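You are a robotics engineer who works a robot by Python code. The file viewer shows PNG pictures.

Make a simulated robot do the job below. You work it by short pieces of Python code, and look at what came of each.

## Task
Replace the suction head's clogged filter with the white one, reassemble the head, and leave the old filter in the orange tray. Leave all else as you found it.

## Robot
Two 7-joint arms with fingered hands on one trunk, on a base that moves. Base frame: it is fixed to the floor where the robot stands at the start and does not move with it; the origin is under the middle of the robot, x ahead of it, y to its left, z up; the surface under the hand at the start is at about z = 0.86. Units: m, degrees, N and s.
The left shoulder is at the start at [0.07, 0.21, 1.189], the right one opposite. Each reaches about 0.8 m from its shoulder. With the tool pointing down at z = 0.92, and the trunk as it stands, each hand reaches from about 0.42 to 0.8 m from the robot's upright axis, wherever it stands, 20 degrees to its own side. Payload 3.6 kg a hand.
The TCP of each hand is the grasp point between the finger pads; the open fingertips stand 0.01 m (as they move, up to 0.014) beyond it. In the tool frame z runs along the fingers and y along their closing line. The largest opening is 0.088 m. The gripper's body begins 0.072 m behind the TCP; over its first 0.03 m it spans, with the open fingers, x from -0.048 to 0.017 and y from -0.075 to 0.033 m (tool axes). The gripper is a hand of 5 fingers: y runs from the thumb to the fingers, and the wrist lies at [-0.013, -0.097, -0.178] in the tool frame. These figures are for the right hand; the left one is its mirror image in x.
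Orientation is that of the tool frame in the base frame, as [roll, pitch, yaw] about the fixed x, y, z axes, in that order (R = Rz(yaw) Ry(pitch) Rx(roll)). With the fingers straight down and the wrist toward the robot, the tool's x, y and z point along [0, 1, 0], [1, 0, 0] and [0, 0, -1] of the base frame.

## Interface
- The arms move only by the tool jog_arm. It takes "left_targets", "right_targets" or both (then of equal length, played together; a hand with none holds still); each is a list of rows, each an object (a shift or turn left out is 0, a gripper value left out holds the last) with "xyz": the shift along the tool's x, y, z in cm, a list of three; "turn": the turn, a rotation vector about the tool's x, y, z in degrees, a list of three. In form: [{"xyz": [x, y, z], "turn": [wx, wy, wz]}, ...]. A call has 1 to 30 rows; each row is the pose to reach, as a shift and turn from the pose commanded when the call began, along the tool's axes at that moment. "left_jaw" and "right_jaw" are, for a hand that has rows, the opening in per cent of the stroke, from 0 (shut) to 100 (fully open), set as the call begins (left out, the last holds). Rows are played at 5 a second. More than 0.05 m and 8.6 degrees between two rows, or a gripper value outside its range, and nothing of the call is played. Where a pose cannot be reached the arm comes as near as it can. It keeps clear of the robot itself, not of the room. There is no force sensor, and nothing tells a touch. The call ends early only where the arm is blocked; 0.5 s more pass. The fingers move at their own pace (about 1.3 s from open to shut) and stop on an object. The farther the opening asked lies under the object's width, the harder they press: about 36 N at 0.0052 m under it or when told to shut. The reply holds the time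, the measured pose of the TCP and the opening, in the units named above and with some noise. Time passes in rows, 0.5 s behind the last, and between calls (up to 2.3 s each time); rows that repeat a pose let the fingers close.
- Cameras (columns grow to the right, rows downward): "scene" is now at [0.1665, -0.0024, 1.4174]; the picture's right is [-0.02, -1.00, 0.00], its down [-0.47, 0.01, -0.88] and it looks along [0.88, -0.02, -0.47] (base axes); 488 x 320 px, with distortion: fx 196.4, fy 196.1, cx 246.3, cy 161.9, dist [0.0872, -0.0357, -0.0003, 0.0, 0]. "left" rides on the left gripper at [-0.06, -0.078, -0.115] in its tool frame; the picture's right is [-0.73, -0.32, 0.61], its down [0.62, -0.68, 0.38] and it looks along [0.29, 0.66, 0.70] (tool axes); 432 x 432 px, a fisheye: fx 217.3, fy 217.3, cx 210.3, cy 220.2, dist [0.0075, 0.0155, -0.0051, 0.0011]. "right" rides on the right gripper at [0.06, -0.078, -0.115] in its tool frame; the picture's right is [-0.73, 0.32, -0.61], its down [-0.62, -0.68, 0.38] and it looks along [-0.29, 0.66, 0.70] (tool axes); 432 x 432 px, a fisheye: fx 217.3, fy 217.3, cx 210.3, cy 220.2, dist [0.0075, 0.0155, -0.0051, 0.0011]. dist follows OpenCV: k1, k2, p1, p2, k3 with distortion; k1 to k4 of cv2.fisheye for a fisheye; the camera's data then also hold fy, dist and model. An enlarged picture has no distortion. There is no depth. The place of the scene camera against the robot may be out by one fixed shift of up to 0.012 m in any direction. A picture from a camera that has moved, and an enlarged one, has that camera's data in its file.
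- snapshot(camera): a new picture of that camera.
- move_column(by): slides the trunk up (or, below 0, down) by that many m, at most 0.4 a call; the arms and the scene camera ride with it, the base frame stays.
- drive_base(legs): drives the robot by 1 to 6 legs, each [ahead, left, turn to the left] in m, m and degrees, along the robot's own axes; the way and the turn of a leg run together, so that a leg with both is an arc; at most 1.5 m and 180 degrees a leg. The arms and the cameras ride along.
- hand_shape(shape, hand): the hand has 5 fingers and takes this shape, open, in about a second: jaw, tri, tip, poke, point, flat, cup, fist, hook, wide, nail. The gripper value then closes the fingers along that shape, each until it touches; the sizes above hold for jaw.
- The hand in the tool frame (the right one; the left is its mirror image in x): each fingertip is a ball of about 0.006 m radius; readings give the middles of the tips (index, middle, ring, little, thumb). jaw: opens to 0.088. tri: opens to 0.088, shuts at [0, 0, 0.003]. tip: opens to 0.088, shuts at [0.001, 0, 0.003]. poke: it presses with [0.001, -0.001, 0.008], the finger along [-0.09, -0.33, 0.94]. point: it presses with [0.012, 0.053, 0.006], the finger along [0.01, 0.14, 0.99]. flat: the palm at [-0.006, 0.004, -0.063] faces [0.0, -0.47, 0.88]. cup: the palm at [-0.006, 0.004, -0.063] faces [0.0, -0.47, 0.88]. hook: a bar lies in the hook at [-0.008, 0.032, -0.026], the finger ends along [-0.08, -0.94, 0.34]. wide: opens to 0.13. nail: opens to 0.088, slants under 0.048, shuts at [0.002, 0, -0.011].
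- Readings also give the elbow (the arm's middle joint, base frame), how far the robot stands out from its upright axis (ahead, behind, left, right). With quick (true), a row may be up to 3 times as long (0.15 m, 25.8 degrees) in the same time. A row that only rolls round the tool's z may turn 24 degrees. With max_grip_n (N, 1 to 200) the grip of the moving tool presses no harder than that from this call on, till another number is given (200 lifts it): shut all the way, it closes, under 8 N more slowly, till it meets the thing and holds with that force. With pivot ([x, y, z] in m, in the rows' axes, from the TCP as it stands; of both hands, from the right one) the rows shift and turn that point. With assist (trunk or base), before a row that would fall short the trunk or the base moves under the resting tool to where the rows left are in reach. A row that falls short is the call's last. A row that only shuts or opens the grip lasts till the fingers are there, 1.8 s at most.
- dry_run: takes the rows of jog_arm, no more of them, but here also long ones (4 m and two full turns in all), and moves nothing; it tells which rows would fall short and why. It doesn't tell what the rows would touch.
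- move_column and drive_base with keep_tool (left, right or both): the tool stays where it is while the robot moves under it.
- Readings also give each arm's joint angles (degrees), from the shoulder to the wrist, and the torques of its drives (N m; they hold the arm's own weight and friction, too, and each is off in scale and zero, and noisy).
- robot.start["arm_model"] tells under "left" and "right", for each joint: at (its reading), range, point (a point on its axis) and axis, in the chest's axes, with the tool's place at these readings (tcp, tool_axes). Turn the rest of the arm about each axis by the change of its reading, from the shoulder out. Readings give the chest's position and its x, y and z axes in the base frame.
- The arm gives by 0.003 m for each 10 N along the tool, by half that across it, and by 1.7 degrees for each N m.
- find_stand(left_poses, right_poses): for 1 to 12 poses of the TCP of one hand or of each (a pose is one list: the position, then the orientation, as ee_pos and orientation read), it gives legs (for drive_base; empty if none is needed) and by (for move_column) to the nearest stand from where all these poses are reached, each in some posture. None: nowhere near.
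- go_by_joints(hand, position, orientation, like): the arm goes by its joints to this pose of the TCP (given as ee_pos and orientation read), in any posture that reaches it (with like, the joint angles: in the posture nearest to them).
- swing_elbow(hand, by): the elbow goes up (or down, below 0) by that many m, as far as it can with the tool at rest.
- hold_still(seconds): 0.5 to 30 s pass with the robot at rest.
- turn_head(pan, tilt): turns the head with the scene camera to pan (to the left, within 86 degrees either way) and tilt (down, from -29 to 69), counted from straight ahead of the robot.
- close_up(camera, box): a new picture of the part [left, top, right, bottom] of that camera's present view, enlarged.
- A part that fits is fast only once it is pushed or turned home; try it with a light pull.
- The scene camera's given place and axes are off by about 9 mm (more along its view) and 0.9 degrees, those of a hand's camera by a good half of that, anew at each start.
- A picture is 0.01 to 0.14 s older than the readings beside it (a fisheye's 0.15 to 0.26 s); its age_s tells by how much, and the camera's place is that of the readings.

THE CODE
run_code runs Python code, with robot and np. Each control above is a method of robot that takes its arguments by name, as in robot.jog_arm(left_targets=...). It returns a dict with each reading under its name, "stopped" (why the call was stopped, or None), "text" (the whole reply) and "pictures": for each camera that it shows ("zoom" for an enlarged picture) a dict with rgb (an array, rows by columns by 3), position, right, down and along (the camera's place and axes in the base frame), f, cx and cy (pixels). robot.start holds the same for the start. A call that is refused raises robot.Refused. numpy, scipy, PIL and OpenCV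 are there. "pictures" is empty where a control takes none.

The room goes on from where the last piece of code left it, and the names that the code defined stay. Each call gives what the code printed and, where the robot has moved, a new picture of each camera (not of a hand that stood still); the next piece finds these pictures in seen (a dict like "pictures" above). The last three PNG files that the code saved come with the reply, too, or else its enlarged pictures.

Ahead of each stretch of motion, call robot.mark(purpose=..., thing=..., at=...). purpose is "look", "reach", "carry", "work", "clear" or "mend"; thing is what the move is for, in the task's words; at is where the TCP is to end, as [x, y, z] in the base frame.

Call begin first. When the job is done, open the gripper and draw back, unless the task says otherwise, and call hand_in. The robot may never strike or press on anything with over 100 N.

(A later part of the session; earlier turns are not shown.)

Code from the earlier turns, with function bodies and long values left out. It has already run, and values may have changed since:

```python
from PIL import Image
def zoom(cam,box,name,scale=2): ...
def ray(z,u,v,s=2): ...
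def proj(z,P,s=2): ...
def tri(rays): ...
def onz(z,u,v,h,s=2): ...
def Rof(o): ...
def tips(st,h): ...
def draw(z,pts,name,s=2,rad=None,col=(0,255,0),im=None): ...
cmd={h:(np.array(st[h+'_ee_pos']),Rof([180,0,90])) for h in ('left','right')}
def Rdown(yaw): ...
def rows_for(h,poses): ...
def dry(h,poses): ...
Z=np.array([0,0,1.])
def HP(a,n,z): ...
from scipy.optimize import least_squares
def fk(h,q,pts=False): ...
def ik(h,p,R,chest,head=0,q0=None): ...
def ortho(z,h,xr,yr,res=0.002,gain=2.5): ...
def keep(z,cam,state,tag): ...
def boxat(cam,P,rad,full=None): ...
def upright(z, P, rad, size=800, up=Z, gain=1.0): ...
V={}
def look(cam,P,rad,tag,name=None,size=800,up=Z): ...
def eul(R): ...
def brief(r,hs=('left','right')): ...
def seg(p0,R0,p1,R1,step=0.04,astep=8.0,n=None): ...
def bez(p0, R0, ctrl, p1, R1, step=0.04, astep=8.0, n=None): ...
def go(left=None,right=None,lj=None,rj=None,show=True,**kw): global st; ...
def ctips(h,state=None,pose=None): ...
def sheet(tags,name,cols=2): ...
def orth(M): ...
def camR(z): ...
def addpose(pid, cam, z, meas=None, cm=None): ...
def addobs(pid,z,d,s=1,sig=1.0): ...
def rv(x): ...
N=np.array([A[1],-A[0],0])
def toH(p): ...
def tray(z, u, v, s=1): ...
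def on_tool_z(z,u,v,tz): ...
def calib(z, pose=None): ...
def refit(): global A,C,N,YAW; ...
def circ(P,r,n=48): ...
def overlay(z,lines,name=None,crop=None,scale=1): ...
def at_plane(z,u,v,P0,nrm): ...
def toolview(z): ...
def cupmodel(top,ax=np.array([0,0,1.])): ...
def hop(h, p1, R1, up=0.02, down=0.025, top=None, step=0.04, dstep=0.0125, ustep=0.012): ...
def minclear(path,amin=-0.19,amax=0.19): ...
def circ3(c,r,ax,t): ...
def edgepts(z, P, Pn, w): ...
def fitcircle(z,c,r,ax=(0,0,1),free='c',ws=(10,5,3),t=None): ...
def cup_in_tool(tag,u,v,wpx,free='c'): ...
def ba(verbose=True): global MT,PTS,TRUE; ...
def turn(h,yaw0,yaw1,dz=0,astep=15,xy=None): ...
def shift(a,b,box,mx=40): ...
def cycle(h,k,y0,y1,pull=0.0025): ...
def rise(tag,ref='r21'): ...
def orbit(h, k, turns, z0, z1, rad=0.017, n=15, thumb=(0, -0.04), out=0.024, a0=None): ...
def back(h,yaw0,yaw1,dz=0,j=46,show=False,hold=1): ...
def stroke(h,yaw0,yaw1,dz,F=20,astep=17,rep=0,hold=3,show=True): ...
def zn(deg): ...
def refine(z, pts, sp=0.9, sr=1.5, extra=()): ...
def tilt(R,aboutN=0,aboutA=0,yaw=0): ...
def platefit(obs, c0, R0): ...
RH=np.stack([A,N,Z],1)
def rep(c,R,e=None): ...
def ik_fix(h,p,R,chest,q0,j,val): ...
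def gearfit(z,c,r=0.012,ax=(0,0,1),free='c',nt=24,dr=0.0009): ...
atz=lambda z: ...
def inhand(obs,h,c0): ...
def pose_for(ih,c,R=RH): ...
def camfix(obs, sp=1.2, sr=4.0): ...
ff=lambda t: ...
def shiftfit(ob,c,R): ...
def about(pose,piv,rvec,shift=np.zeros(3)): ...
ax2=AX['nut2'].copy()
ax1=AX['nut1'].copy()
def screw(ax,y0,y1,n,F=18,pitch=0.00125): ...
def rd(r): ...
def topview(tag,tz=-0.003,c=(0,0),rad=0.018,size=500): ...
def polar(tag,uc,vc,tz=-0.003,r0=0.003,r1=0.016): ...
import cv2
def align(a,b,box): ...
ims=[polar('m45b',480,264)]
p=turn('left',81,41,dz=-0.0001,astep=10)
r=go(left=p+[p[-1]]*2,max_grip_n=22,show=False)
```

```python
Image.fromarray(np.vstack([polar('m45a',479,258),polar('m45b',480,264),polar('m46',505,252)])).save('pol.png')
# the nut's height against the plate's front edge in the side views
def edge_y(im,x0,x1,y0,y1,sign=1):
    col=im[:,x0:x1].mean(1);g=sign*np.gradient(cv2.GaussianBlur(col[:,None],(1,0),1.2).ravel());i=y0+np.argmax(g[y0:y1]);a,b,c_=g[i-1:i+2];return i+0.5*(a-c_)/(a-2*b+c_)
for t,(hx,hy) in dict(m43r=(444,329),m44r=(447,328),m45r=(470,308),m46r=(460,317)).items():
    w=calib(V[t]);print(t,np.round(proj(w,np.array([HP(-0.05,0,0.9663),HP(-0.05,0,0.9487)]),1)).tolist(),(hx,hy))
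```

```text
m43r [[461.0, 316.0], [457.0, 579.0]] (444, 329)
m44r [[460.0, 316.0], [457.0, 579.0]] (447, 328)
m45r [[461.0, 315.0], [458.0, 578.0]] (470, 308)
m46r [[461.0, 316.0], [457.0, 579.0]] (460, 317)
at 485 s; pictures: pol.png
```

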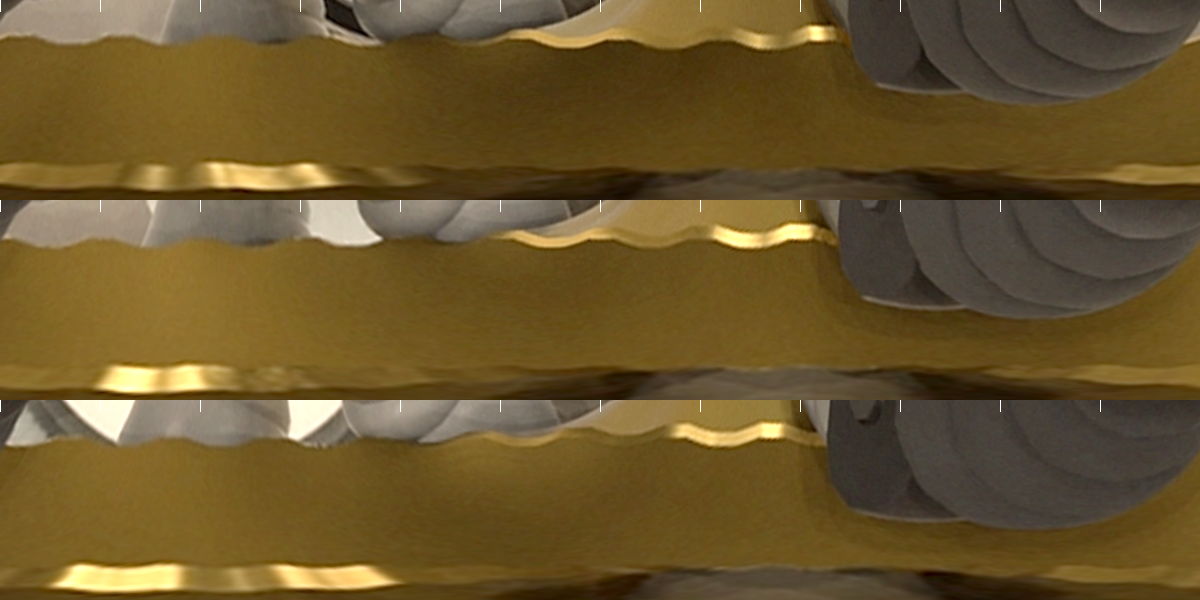

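```python
def nutcentre(tag,tz=-0.003):
    # centre of the nut's top from its outline, in tool coordinates, then back to pixels
    z=toolview(V[tag]);im=V[tag]['rgb'].astype(float)
    m=((im[...,0]-im[...,2])>0.45*im[...,0])&(im[...,0]>35)
    th=np.radians(np.arange(25,150,2.0));c=np.array([0,0.0005])
    for it in range(3):
        pts=[]
        for t in th:
            rr=np.linspace(0.009,0.017,160);P=np.c_[c[0]+rr*np.cos(t),c[1]+rr*np.sin(t),np.full(160,tz)];uv=np.clip(proj(z,P,1).round().astype(int),0,799)
            v=m[uv[:,1],uv[:,0]];k=np.where(v)[0]
            if len(k): pts.append(P[k[-1],:2])
        pts=np.array(pts);s=least_squares(lambda x:(np.linalg.norm(pts-x,axis=1)-0.0133)*1000,c,loss='cauchy',f_scale=0.4);c=s.x
    return proj(z,np.array([[c[0],c[1],tz]]),1)[0]
print([np.round(nutcentre(t)) for t in ('m45a','m45b','m46')])
p=turn('left',41,26,dz=0,astep=7.5);r=go(left=p+[p[-1]]*3,max_grip_n=22,show=False);rd(r)
look('left',cmd['left'][0]-0.008*Z,0.03,'m47','m47.png');look('right',HP(-0.05,0,0.955),0.025,'m47r','m47r.png')
print(nutcentre('m47'))
Image.fromarray(np.vstack([polar(t,*nutcentre(t)) for t in ('m46','m47')])).save('pol.png')
```

```text
[array([482., 257.]), array([482., 265.]), array([507., 253.])]
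485.7 None err [ 0.3  0.1 -0.3] ori [-180.0, 0.2, 26.2] w 0.0178 tau [0.31, 0.57, -0.16] [-0.0078, 0.0134, 0.0033] [0.0088, 0.0144, 0.0018] [-0.001, -0.017, 0.002]
[492.47   247.0331]
at 486 s; pictures: scene, left, m47.png, m47r.png, pol.png
```

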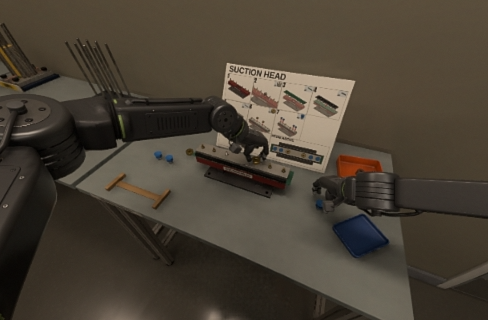

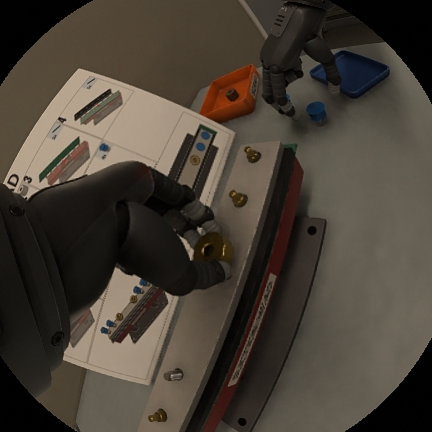

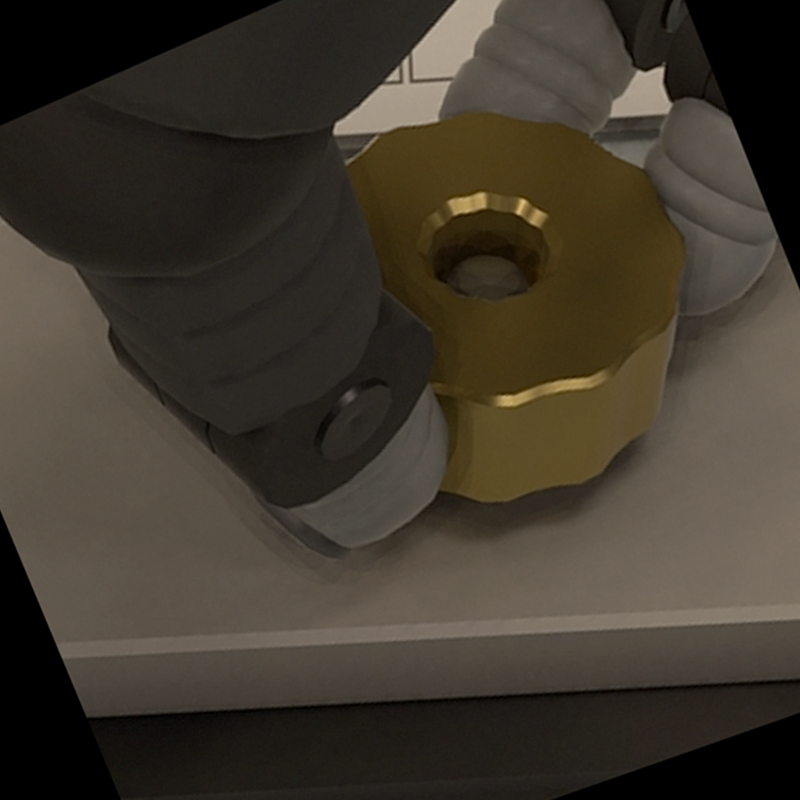

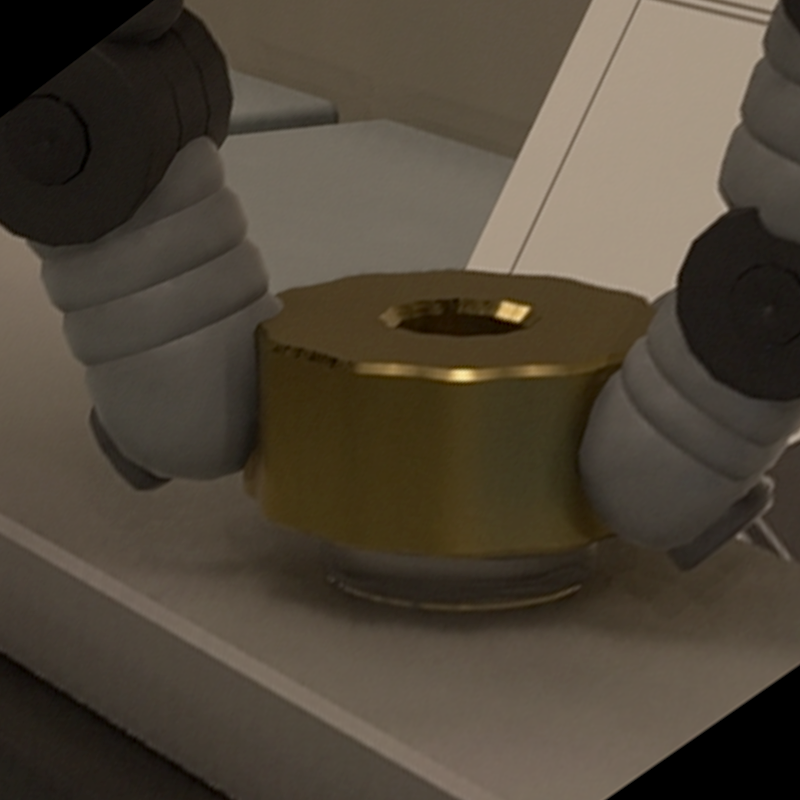

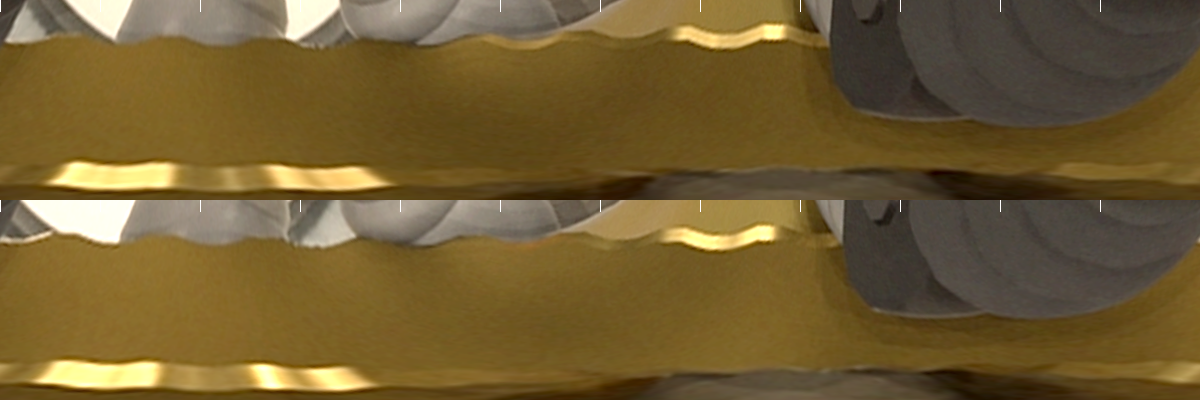

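```python
p=turn('left',26,-21,dz=-0.0001,astep=12);r=go(left=p+[p[-1]]*3,max_grip_n=22,show=False);rd(r)
look('left',cmd['left'][0]-0.008*Z,0.03,'m48','m48.png');look('right',HP(-0.05,0,0.955),0.025,'m48r','m48r.png')
Image.fromarray(np.vstack([polar(t,*nutcentre(t)) for t in ('m47','m48')])).save('pol.png')
```

```text
487.4 None err [-4.4  2.8  0.3] ori [179.6, 0.4, -20.8] w 0.0178 tau [-0.05, 2.46, -0.6] [-0.0063, 0.0117, 0.0035] [0.0074, 0.0154, 0.0024] [-0.0052, -0.0141, 0.0021]
at 487 s; pictures: scene, left, m48.png, m48r.png, pol.png
```

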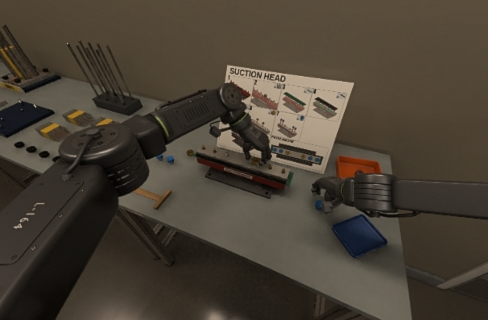

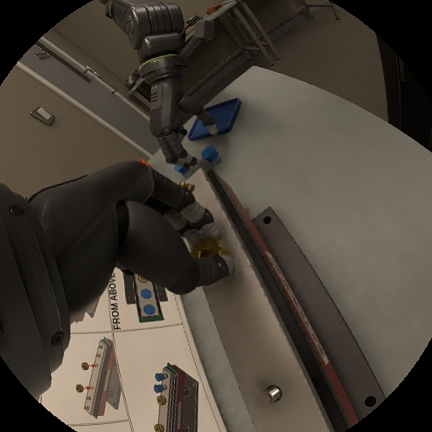

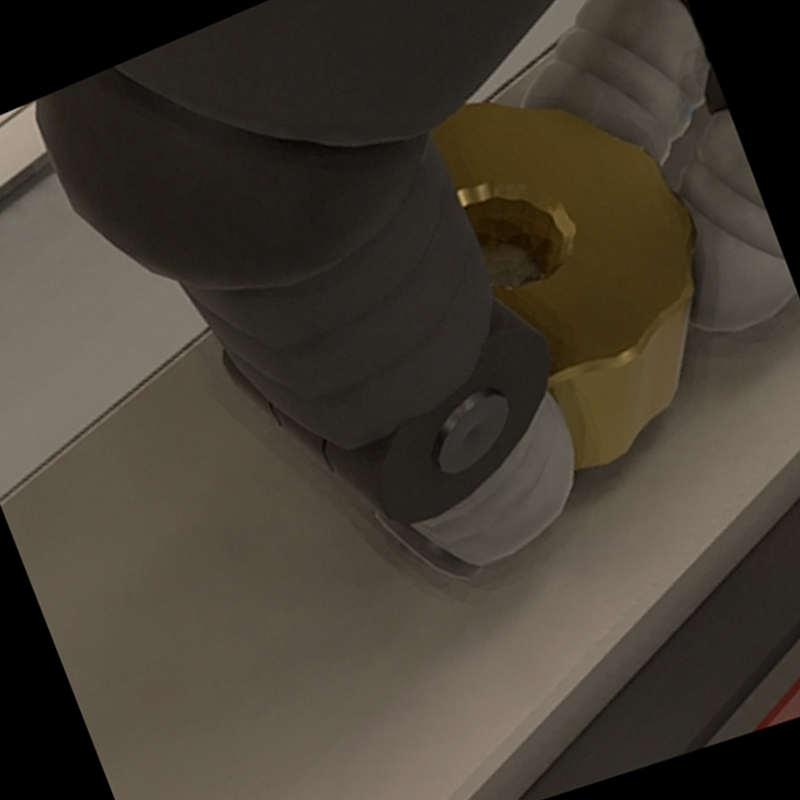

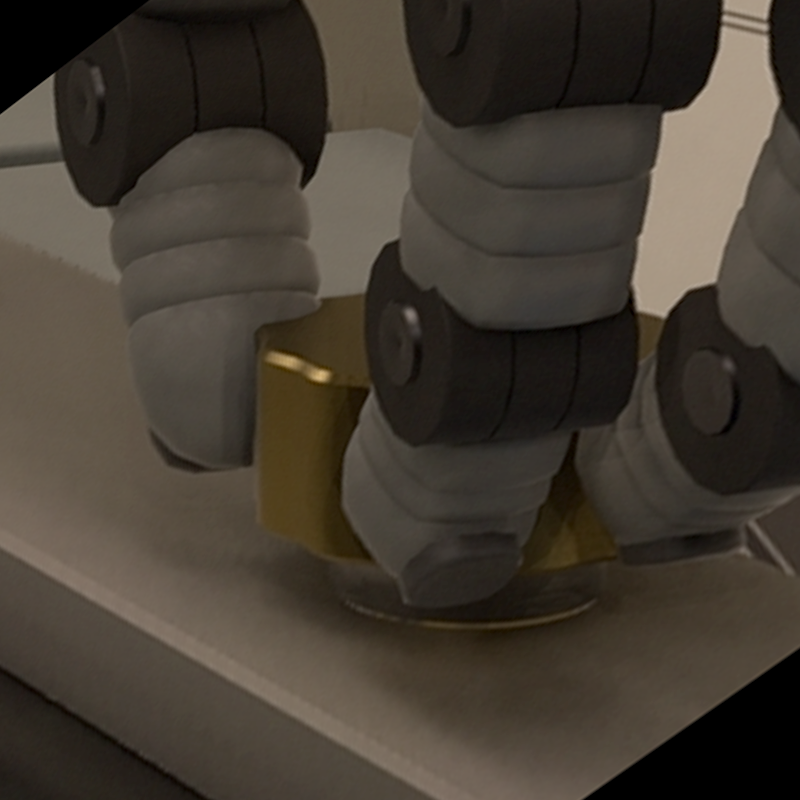

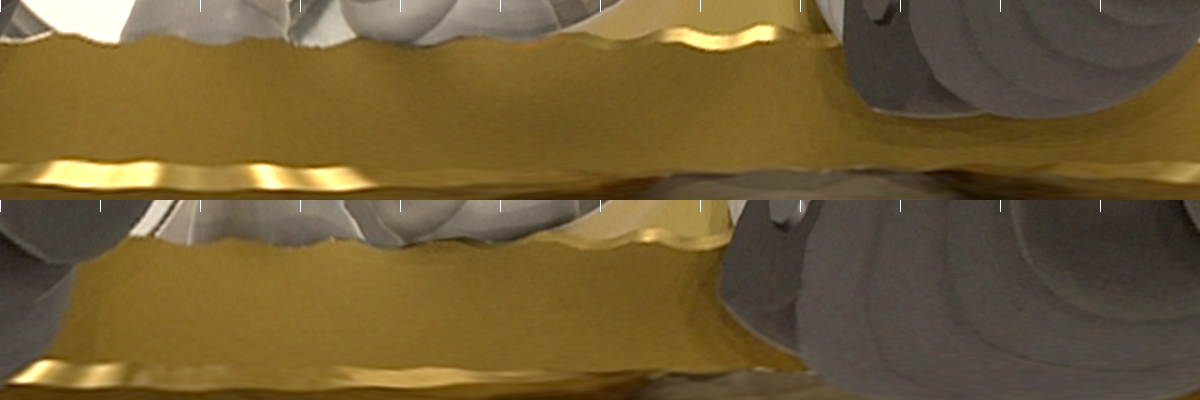

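```python
r=go(left=[cmd['left']]*2+turn('left',-21,69,dz=0,astep=18,xy=ax2[:2]),lj=46,show=False)
r=go(left=[cmd['left']]*4,lj=0,max_grip_n=22,show=False);rd(r)
look('left',cmd['left'][0]-0.008*Z,0.03,'m49a')
p=turn('left',69,54,dz=0,astep=5);r=go(left=p+[p[-1]]*3,max_grip_n=22,show=False);rd(r)
look('left',cmd['left'][0]-0.008*Z,0.03,'m49b','m49b.png');look('right',HP(-0.05,0,0.955),0.025,'m49r','m49r.png')
Image.fromarray(np.vstack([polar(t,*nutcentre(t)) for t in ('m48','m49a','m49b')])).save('pol.png')
```

```text
493.3 None err [-1.3 -0.   0.4] ori [180.0, -0.1, 69.0] w 0.0179 tau [-0.41, -0.26, -0.14] [-0.0066, 0.0156, 0.003] [0.0082, 0.0156, 0.0045] [-0.0011, -0.0174, 0.0019]
494.7 None err [-1.4  0.1  0.1] ori [-179.9, 0.0, 54.2] w 0.0177 tau [-0.56, 0.21, -0.15] [-0.0066, 0.0156, 0.003] [0.0095, 0.0146, 0.0027] [-0.0049, -0.0158, 0.0012]
at 495 s; pictures: scene, left, m49b.png, m49r.png, pol.png
```

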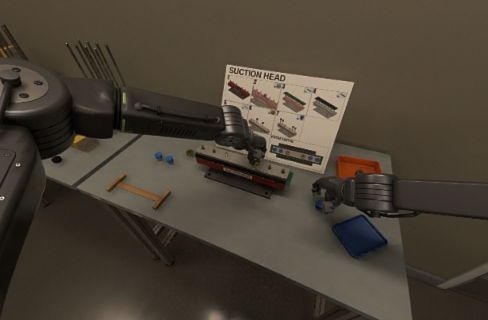

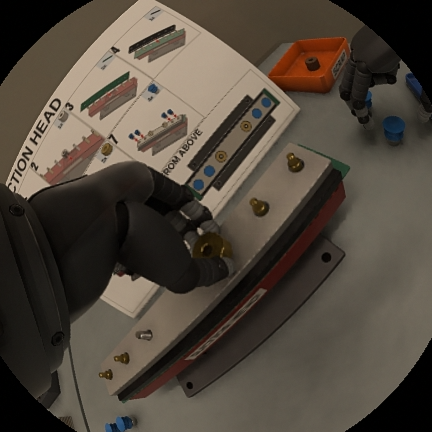

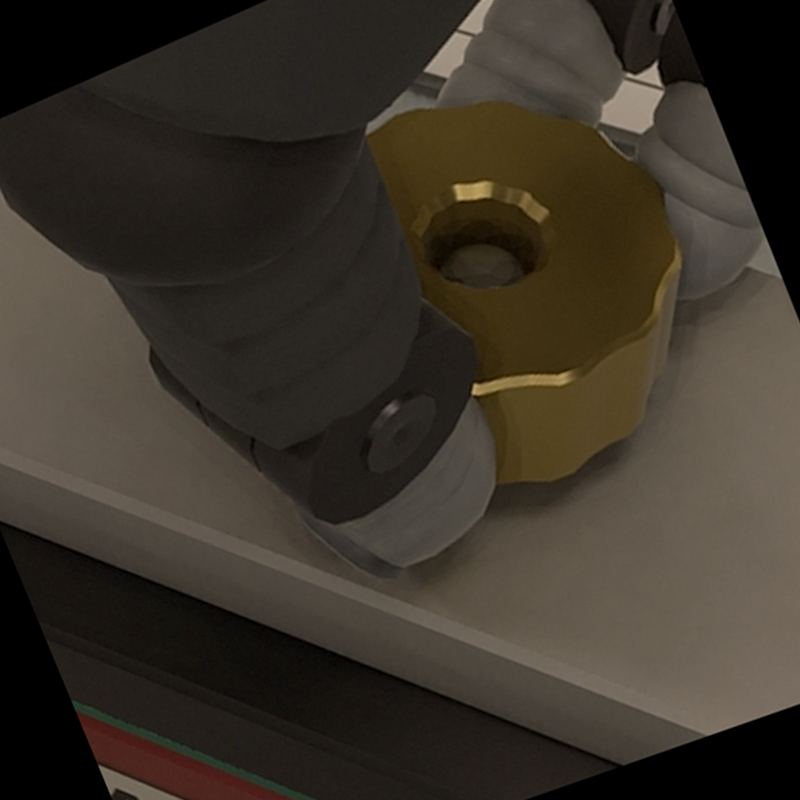

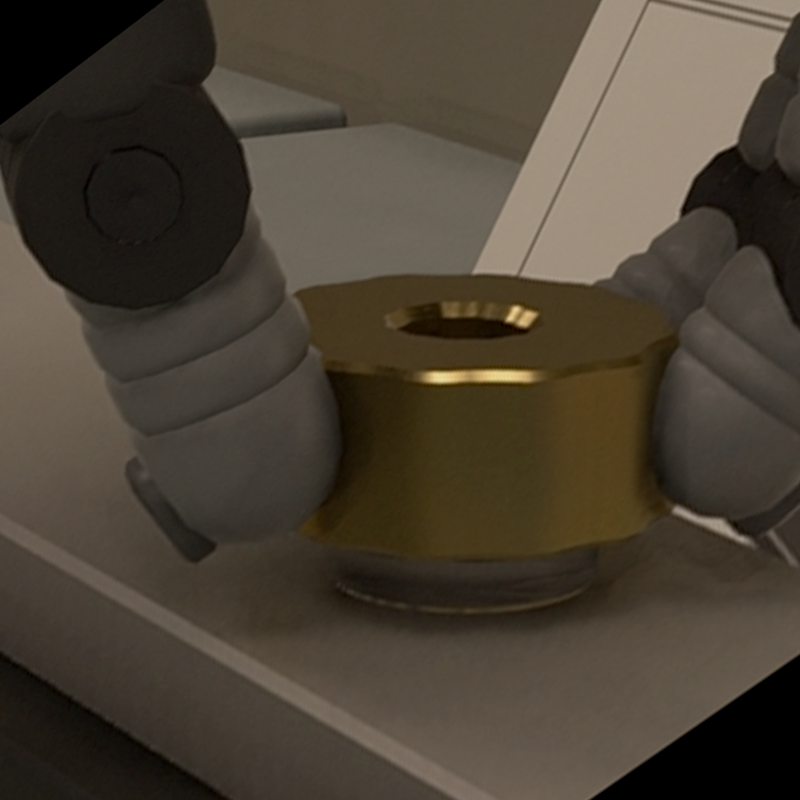

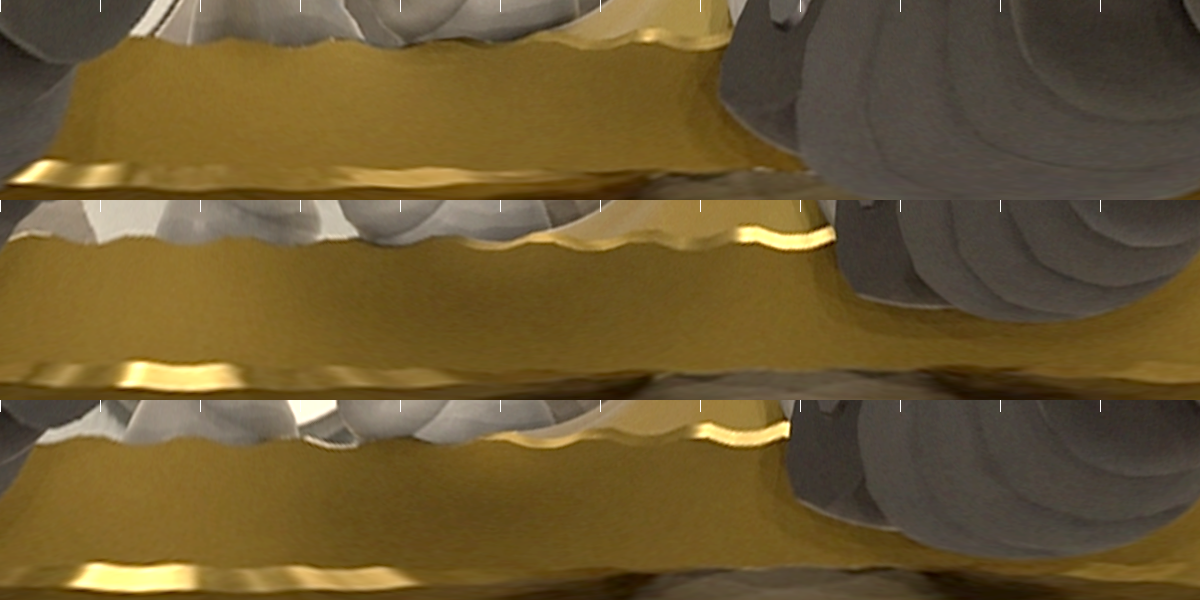

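```python
pl,Rl=cmd['left']
robot.mark(purpose="clear",thing="brass nut",at=(pl+0.022*Z).tolist())
r=go(left=[(pl,Rl)]*2+[(pl+0.006*Z,Rl),(pl+0.02*Z,Rl)],lj=48,max_grip_n=18,show=False)
pn=HP(0.2285,0.0297,0.8742);Rn=Rdown(60)
robot.mark(purpose="reach",thing="brass nut",at=pn.tolist())
pl,Rl=cmd['left']
path=bez(pl,Rl,[HP(-0.03,0,1.01),HP(0.12,0.01,1.0),HP(0.25,0.03,1.03),HP(0.23,0.03,0.97)],pn+0.016*Z,Rn,step=0.04)
path+=[path[-1]]*2
print([np.round(toH(p),3).tolist() for p,R in path]);d=dry('left',path);assert d.startswith('every'),d
r=go(left=path,max_grip_n=18)
look('left',pn,0.035,'m50','m50.png');look('right',HP(-0.05,0,0.955),0.025,'m50r','m50r.png')
```

```text
[[-0.034, 0.001, 0.992], [-0.009, 0.002, 0.997], [0.021, 0.005, 1.001], [0.055, 0.008, 1.003], [0.092, 0.011, 1.005], [0.129, 0.015, 1.004], [0.167, 0.02, 1.0], [0.202, 0.025, 0.989], [0.224, 0.028, 0.964], [0.229, 0.03, 0.934], [0.229, 0.03, 0.909], [0.228, 0.03, 0.89], [0.228, 0.03, 0.89], [0.228, 0.03, 0.89]]
t 500.6 stopped None
left pos [0.8083, 0.2842, 0.89] err mm [-0.3  2.2 -0.2] ori [180.0, 0.0, 60.1] rot err [-0.  -0.   0.1] w 0.0425
   q [82.3, 29.4, -103.0, 44.4, 112.2, -38.2, -24.2] tau [17.02, -0.41, 4.79, -1.37, 0.11, 0.37, 0.04]
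   tips [[-0.007, 0.027, 0.0032], [0.0068, 0.0278, 0.0027], [0.021, -0.006, -0.0458], [0.0307, -0.0072, -0.0518], [0.0002, -0.0282, 0.0015]]
at 501 s; pictures: scene, left, m50.png, m50r.png
```

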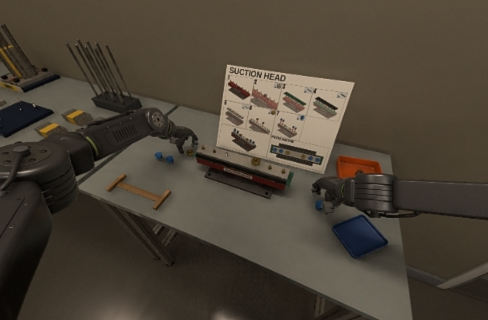

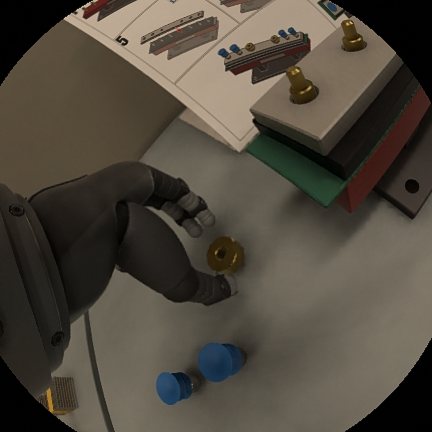

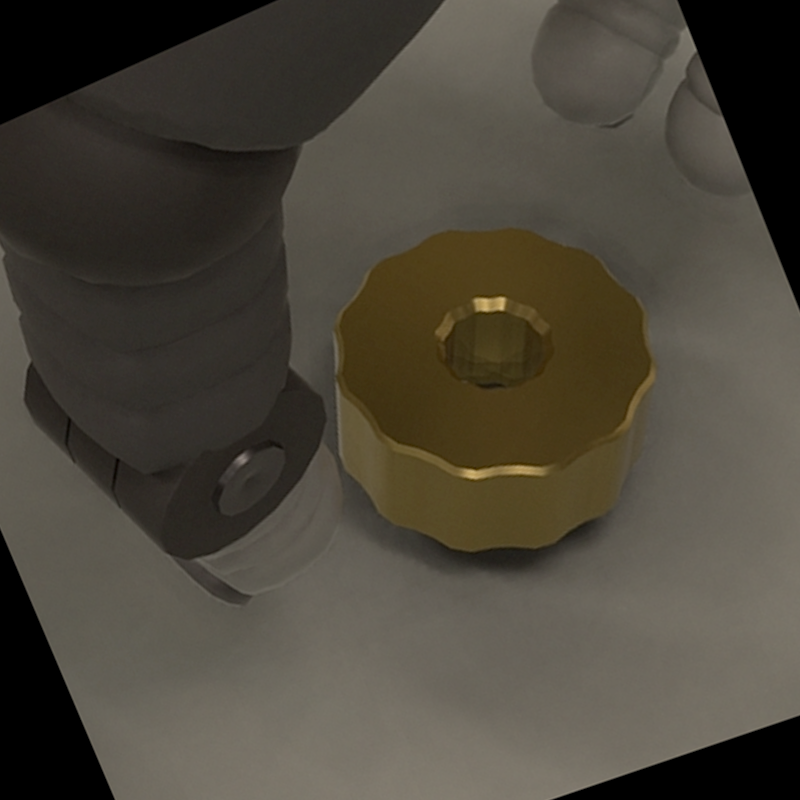

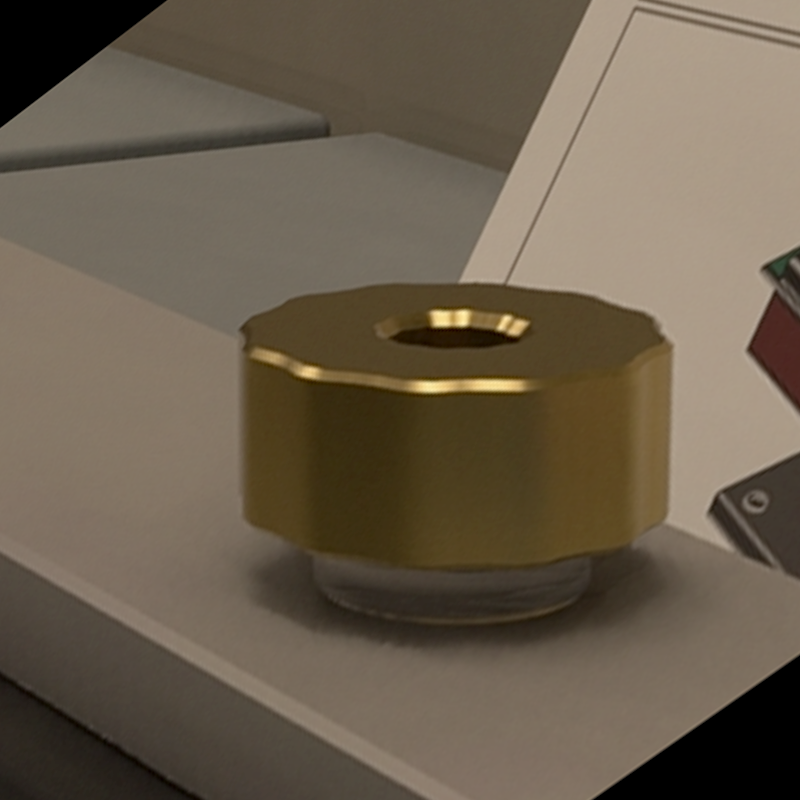

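```python
q=on_tool_z(V['m50'],493,341,0.0135);print(np.round(1000*q,1))
pl,Rl=cmd['left']
pn2=pl+Rl@np.array([q[0],q[1]-0.0005,0]);pn2[2]=0.8738
assert np.linalg.norm(q[:2])<0.004
r=go(left=[(pn2+0.007*Z,Rl),(pn2+0.002*Z,Rl),(pn2,Rl)],max_grip_n=18,show=False)
r=go(left=[(pn2,Rl)]*4,lj=0,max_grip_n=18)
ph=np.r_[ax1[:2],0.9825]-0.0008*N
path=[(pn2+0.006*Z,Rl),(pn2+0.02*Z,Rl)]
path+=bez(*path[-1],[pn2+0.12*Z,HP(0.19,0.02,1.03),HP(0.055,0,1.02)],ph,Rdown(136),step=0.03)
path+=[path[-1]]*3
print([np.round(toH(p),3).tolist() for p,R in path]);d=dry('left',path);assert d.startswith('every'),d
robot.mark(purpose="carry",thing="brass nut",at=np.r_[ax1[:2],0.968].tolist())
r=go(left=path,max_grip_n=18)
look('left',ph-0.008*Z,0.03,'m51','m51.png');look('scene',HP(0.05,0,0.968),0.045,'m51s','m51s.png');look('right',HP(0.05,0,0.968),0.035,'m51r','m51r.png')
```

```text
[ 0.3  2.7 13.5]
t 503.6 stopped None
left pos [0.8098, 0.2817, 0.8735] err mm [-0.8  0.5 -0.3] ori [180.0, 0.0, 60.1] rot err [-0.  -0.   0.1] w 0.0173
   q [79.8, 27.4, -101.3, 40.4, 113.0, -37.9, -27.1] tau [16.99, 0.17, 4.59, -0.98, 0.12, 0.42, -0.07]
   tips [[-0.0092, 0.0155, 0.0031], [0.0064, 0.0141, 0.0026], [0.0209, -0.006, -0.0523], [0.0299, -0.0055, -0.0572], [0.0007, -0.0167, 0.0028]]
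[[0.228, 0.032, 0.88], [0.228, 0.032, 0.894], [0.228, 0.032, 0.906], [0.227, 0.031, 0.923], [0.223, 0.031, 0.942], [0.216, 0.029, 0.963], [0.202, 0.026, 0.983], [0.182, 0.022, 0.998], [0.159, 0.017, 1.007], [0.134, 0.013, 1.011], [0.11, 0.009, 1.011], [0.088, 0.005, 1.008], [0.07, 0.002, 1.002], [0.056, 0.0, 0.993], [0.05, -0.001, 0.982], [0.05, -0.001, 0.982], [0.05, -0.001, 0.982], [0.05, -0.001, 0.982]]
t 508.2 stopped None
left pos [0.7159, 0.1284, 0.9846] err mm [0.7 1.4 2.1] ori [180.0, -0.1, 135.7] rot err [ 0.1  0.1 -0.3] w 0.0162
   q [109.4, 7.9, -125.8, 77.5, 81.4, -76.9, 115.3] tau [15.18, 0.08, 4.98, -2.59, -0.55, -0.12, 0.0]
   tips [[-0.0072, 0.0147, 0.0047], [0.0069, 0.0144, 0.0037], [0.022, -0.0044, -0.0552], [0.0312, -0.0035, -0.0585], [-0.0005, -0.0179, 0.0035]]
at 508 s; pictures: scene, left, m51.png, m51s.png, m51r.png
```

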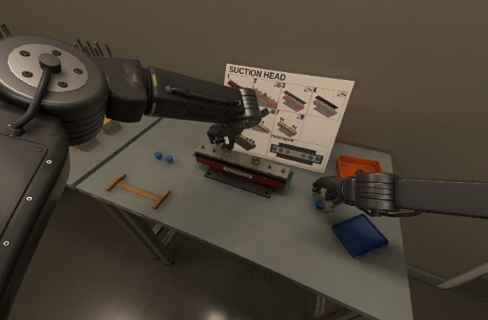

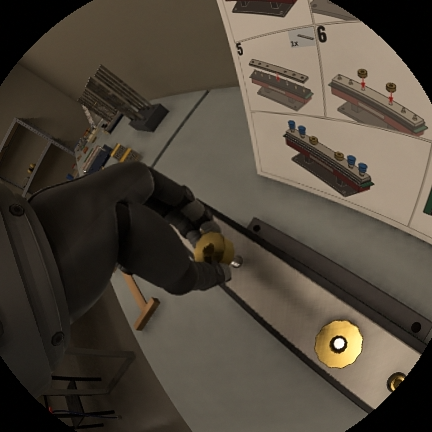

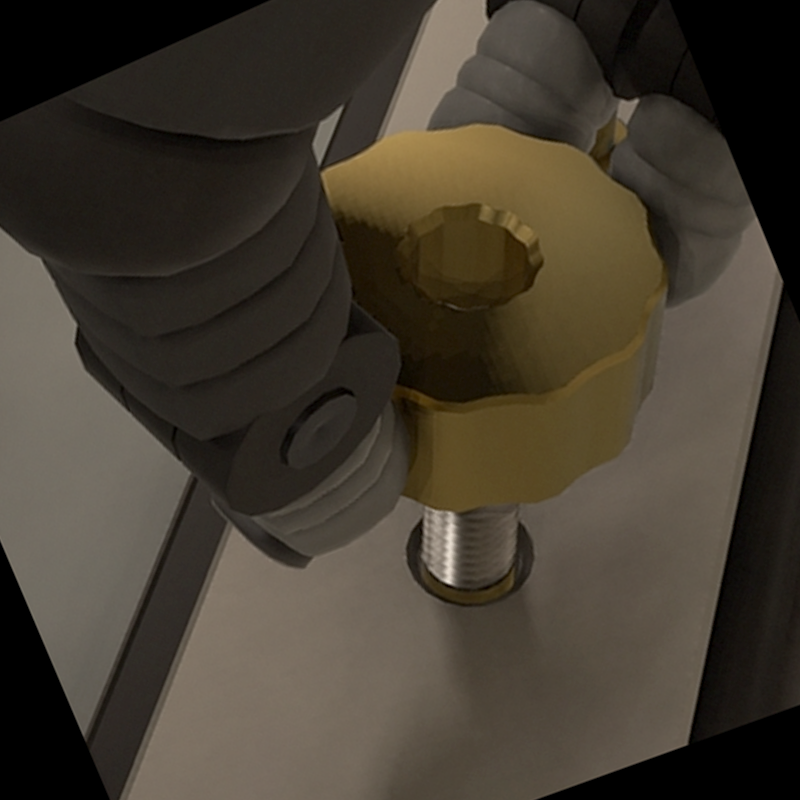

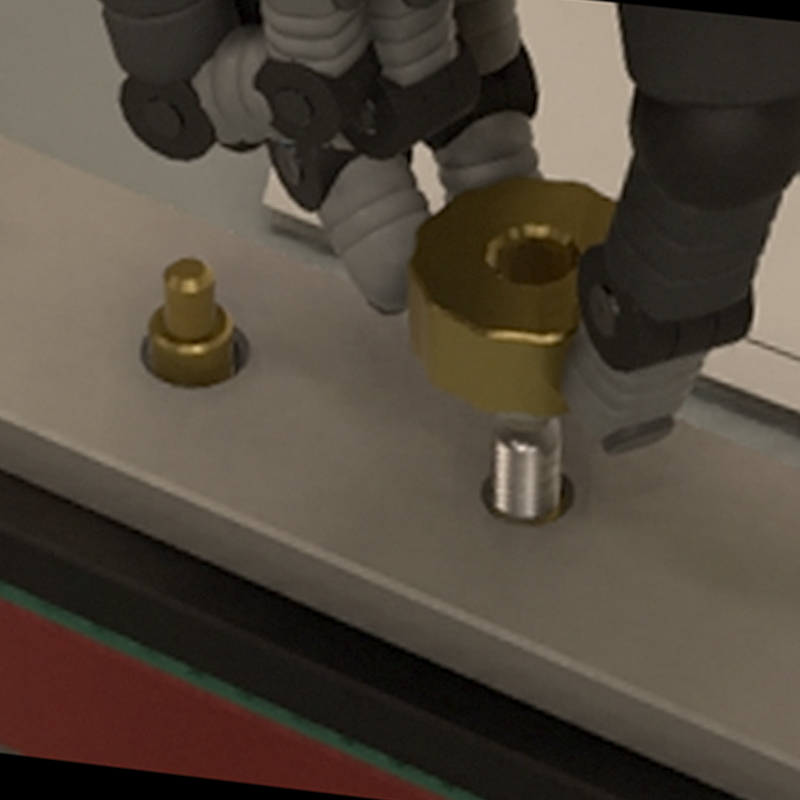

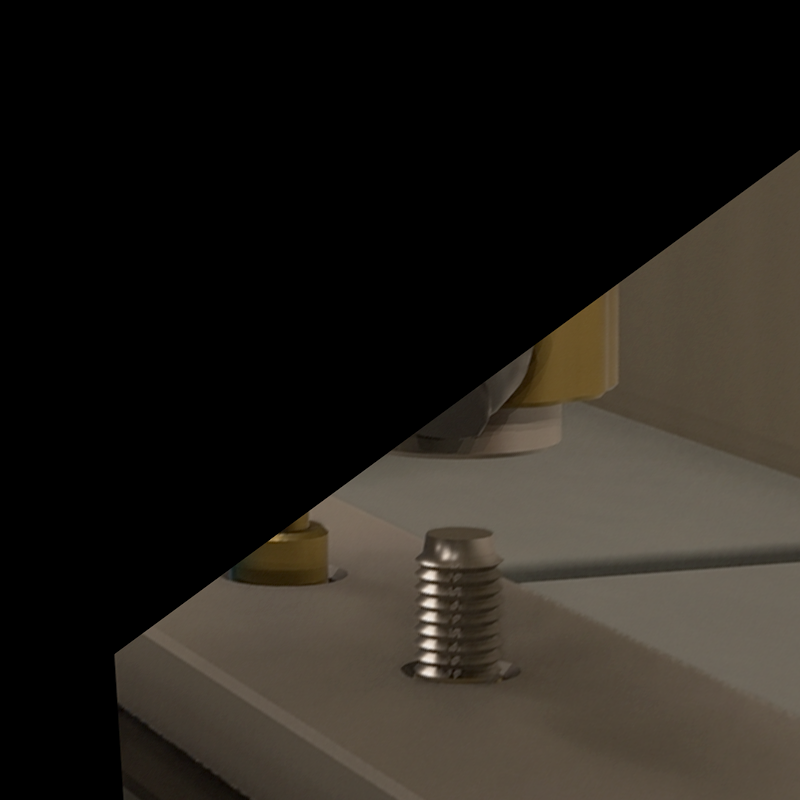

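```python
S1=(0.05,0,0.9487)
gR=camfix([('m51r',{(0.05,0,0.9612):(460,533),S1:(458,670)})],sr=2)('m51r');gS=camfix([('m51s',{S1:(527,494),(0.096,0,0.962):(189,268)})],sr=2)('m51s');gL=camfix([('m51',{S1:(470,557)})],sr=2)('m51')
P,e=tri([ray(gR,463,441-17.3*11.3,1),ray(gS,533,254,1),ray(gL,471,256,1)]);print('nut top',np.round(1000*toH(P),1),e)
offt=on_tool_z(V['m51'],471,256,-0.003);print(np.round(offt*1000,1));offt[2]=0
dl=HP(0.05,0,0.9705)-P;print(np.round(1000*dl@RH,1))
assert np.linalg.norm(dl[:2])<0.003 and max(e)<1.2
pl,Rl=cmd['left'];pc=pl+np.r_[dl[:2],0];dz1=dl[2]-0.0003
path=[(pl+(pc-pl)*k+f*dz1*Z,Rl) for k,f in ((0.8,0.13),(1,0.29),(1,0.45),(1,0.61),(1,0.77),(1,0.92),(1,1),(1,1),(1,1))]
r=go(left=path,max_grip_n=18)
look('right',HP(0.05,0,0.958),0.025,'m52r','m52r.png');look('left',cmd['left'][0]-0.008*Z,0.03,'m52','m52.png')
```

```text
camfix [-0.2  0.2 -0.4 -0.2  0.3  0.3] res mm [-0.  0.  0. -0.]
camfix [ 0.   0.1 -0.1  0.1  0.1  0.1] res mm [-0.1 -0.   0.1  0. ]
camfix [ 0.9  0.2  0.2  0.2 -0.4 -0.2] res mm [ 0. -0.]
nut top [ 49.1  -0.8 987.1] [np.float64(0.4), np.float64(0.5), np.float64(0.3)]
[-0.1 -0.1 -3. ]
[  0.9   0.8 -16.6]
t 510.0 stopped None
left pos [0.7174, 0.1276, 0.9678] err mm [ 1.1 -0.   2.2] ori [179.9, -0.1, 135.7] rot err [ 0.1  0.  -0.3] w 0.0163
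   q [107.4, 7.6, -126.3, 76.5, 80.0, -75.9, 116.0] tau [13.17, 0.95, 3.64, -2.11, -0.1, -0.35, -0.09]
   tips [[-0.0075, 0.014, 0.0033], [0.0075, 0.0129, 0.0031], [0.022, -0.0044, -0.0552], [0.0312, -0.0035, -0.0585], [0.0006, -0.0187, 0.0028]]
at 510 s; pictures: scene, left, m52r.png, m52.png
```

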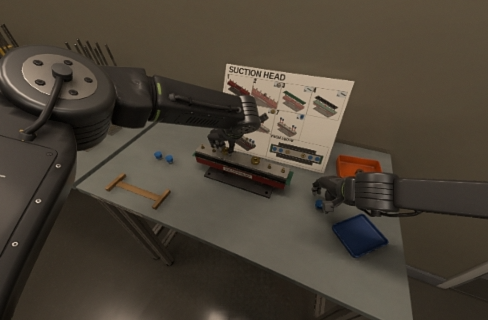

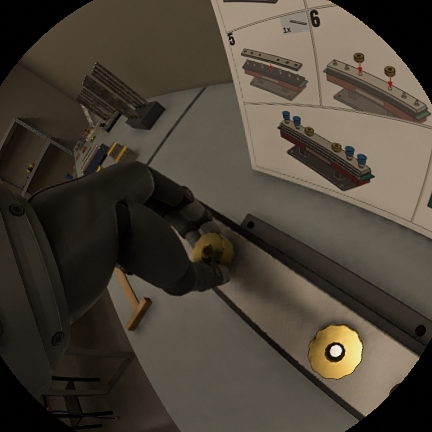

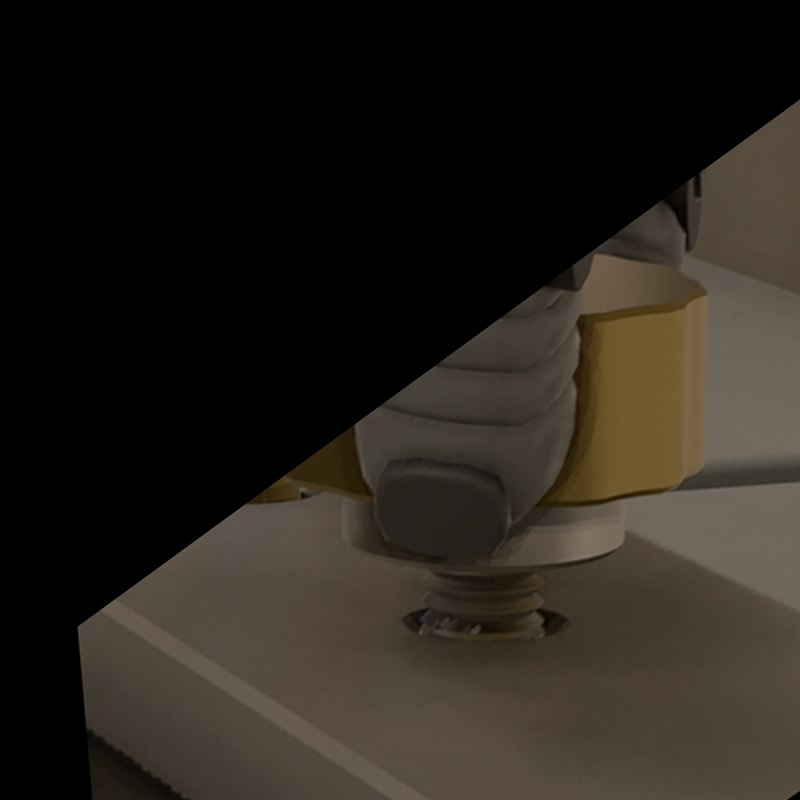

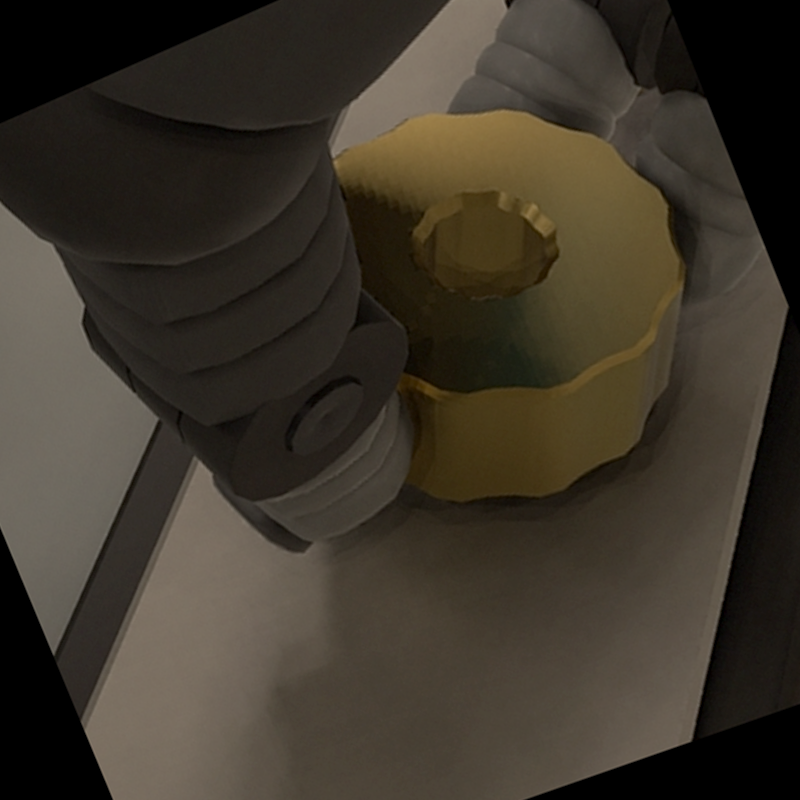

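```python
robot.mark(purpose="work",thing="brass nut",at=np.r_[ax1[:2],0.9632].tolist())
path=turn('left',136,-12,dz=-0.0002,astep=16.5,xy=ax1[:2]);path+=[path[-1]]*2
d=dry('left',path);assert d.startswith('every'),d
r=go(left=path,max_grip_n=18)
look('right',HP(0.05,0,0.958),0.025,'m53r','m53r.png');look('left',cmd['left'][0]-0.008*Z,0.03,'m53','m53.png')
```

```text
t 512.4 stopped None
left pos [0.7163, 0.1261, 0.9668] err mm [ 0.3 -0.6  1.4] ori [179.6, -0.2, -12.1] rot err [-0.4 -0.1 -0.1] w 0.0162
   q [87.2, 17.3, -94.8, 43.6, 129.3, -76.4, -82.3] tau [15.96, -0.08, 3.87, -0.77, -0.05, -0.22, -0.07]
   tips [[-0.0057, 0.015, 0.0035], [0.0075, 0.0137, 0.0046], [0.022, -0.0044, -0.0552], [0.0312, -0.0035, -0.0585], [-0.0002, -0.0174, 0.0023]]
at 512 s; pictures: scene, left, m53r.png, m53.png
```

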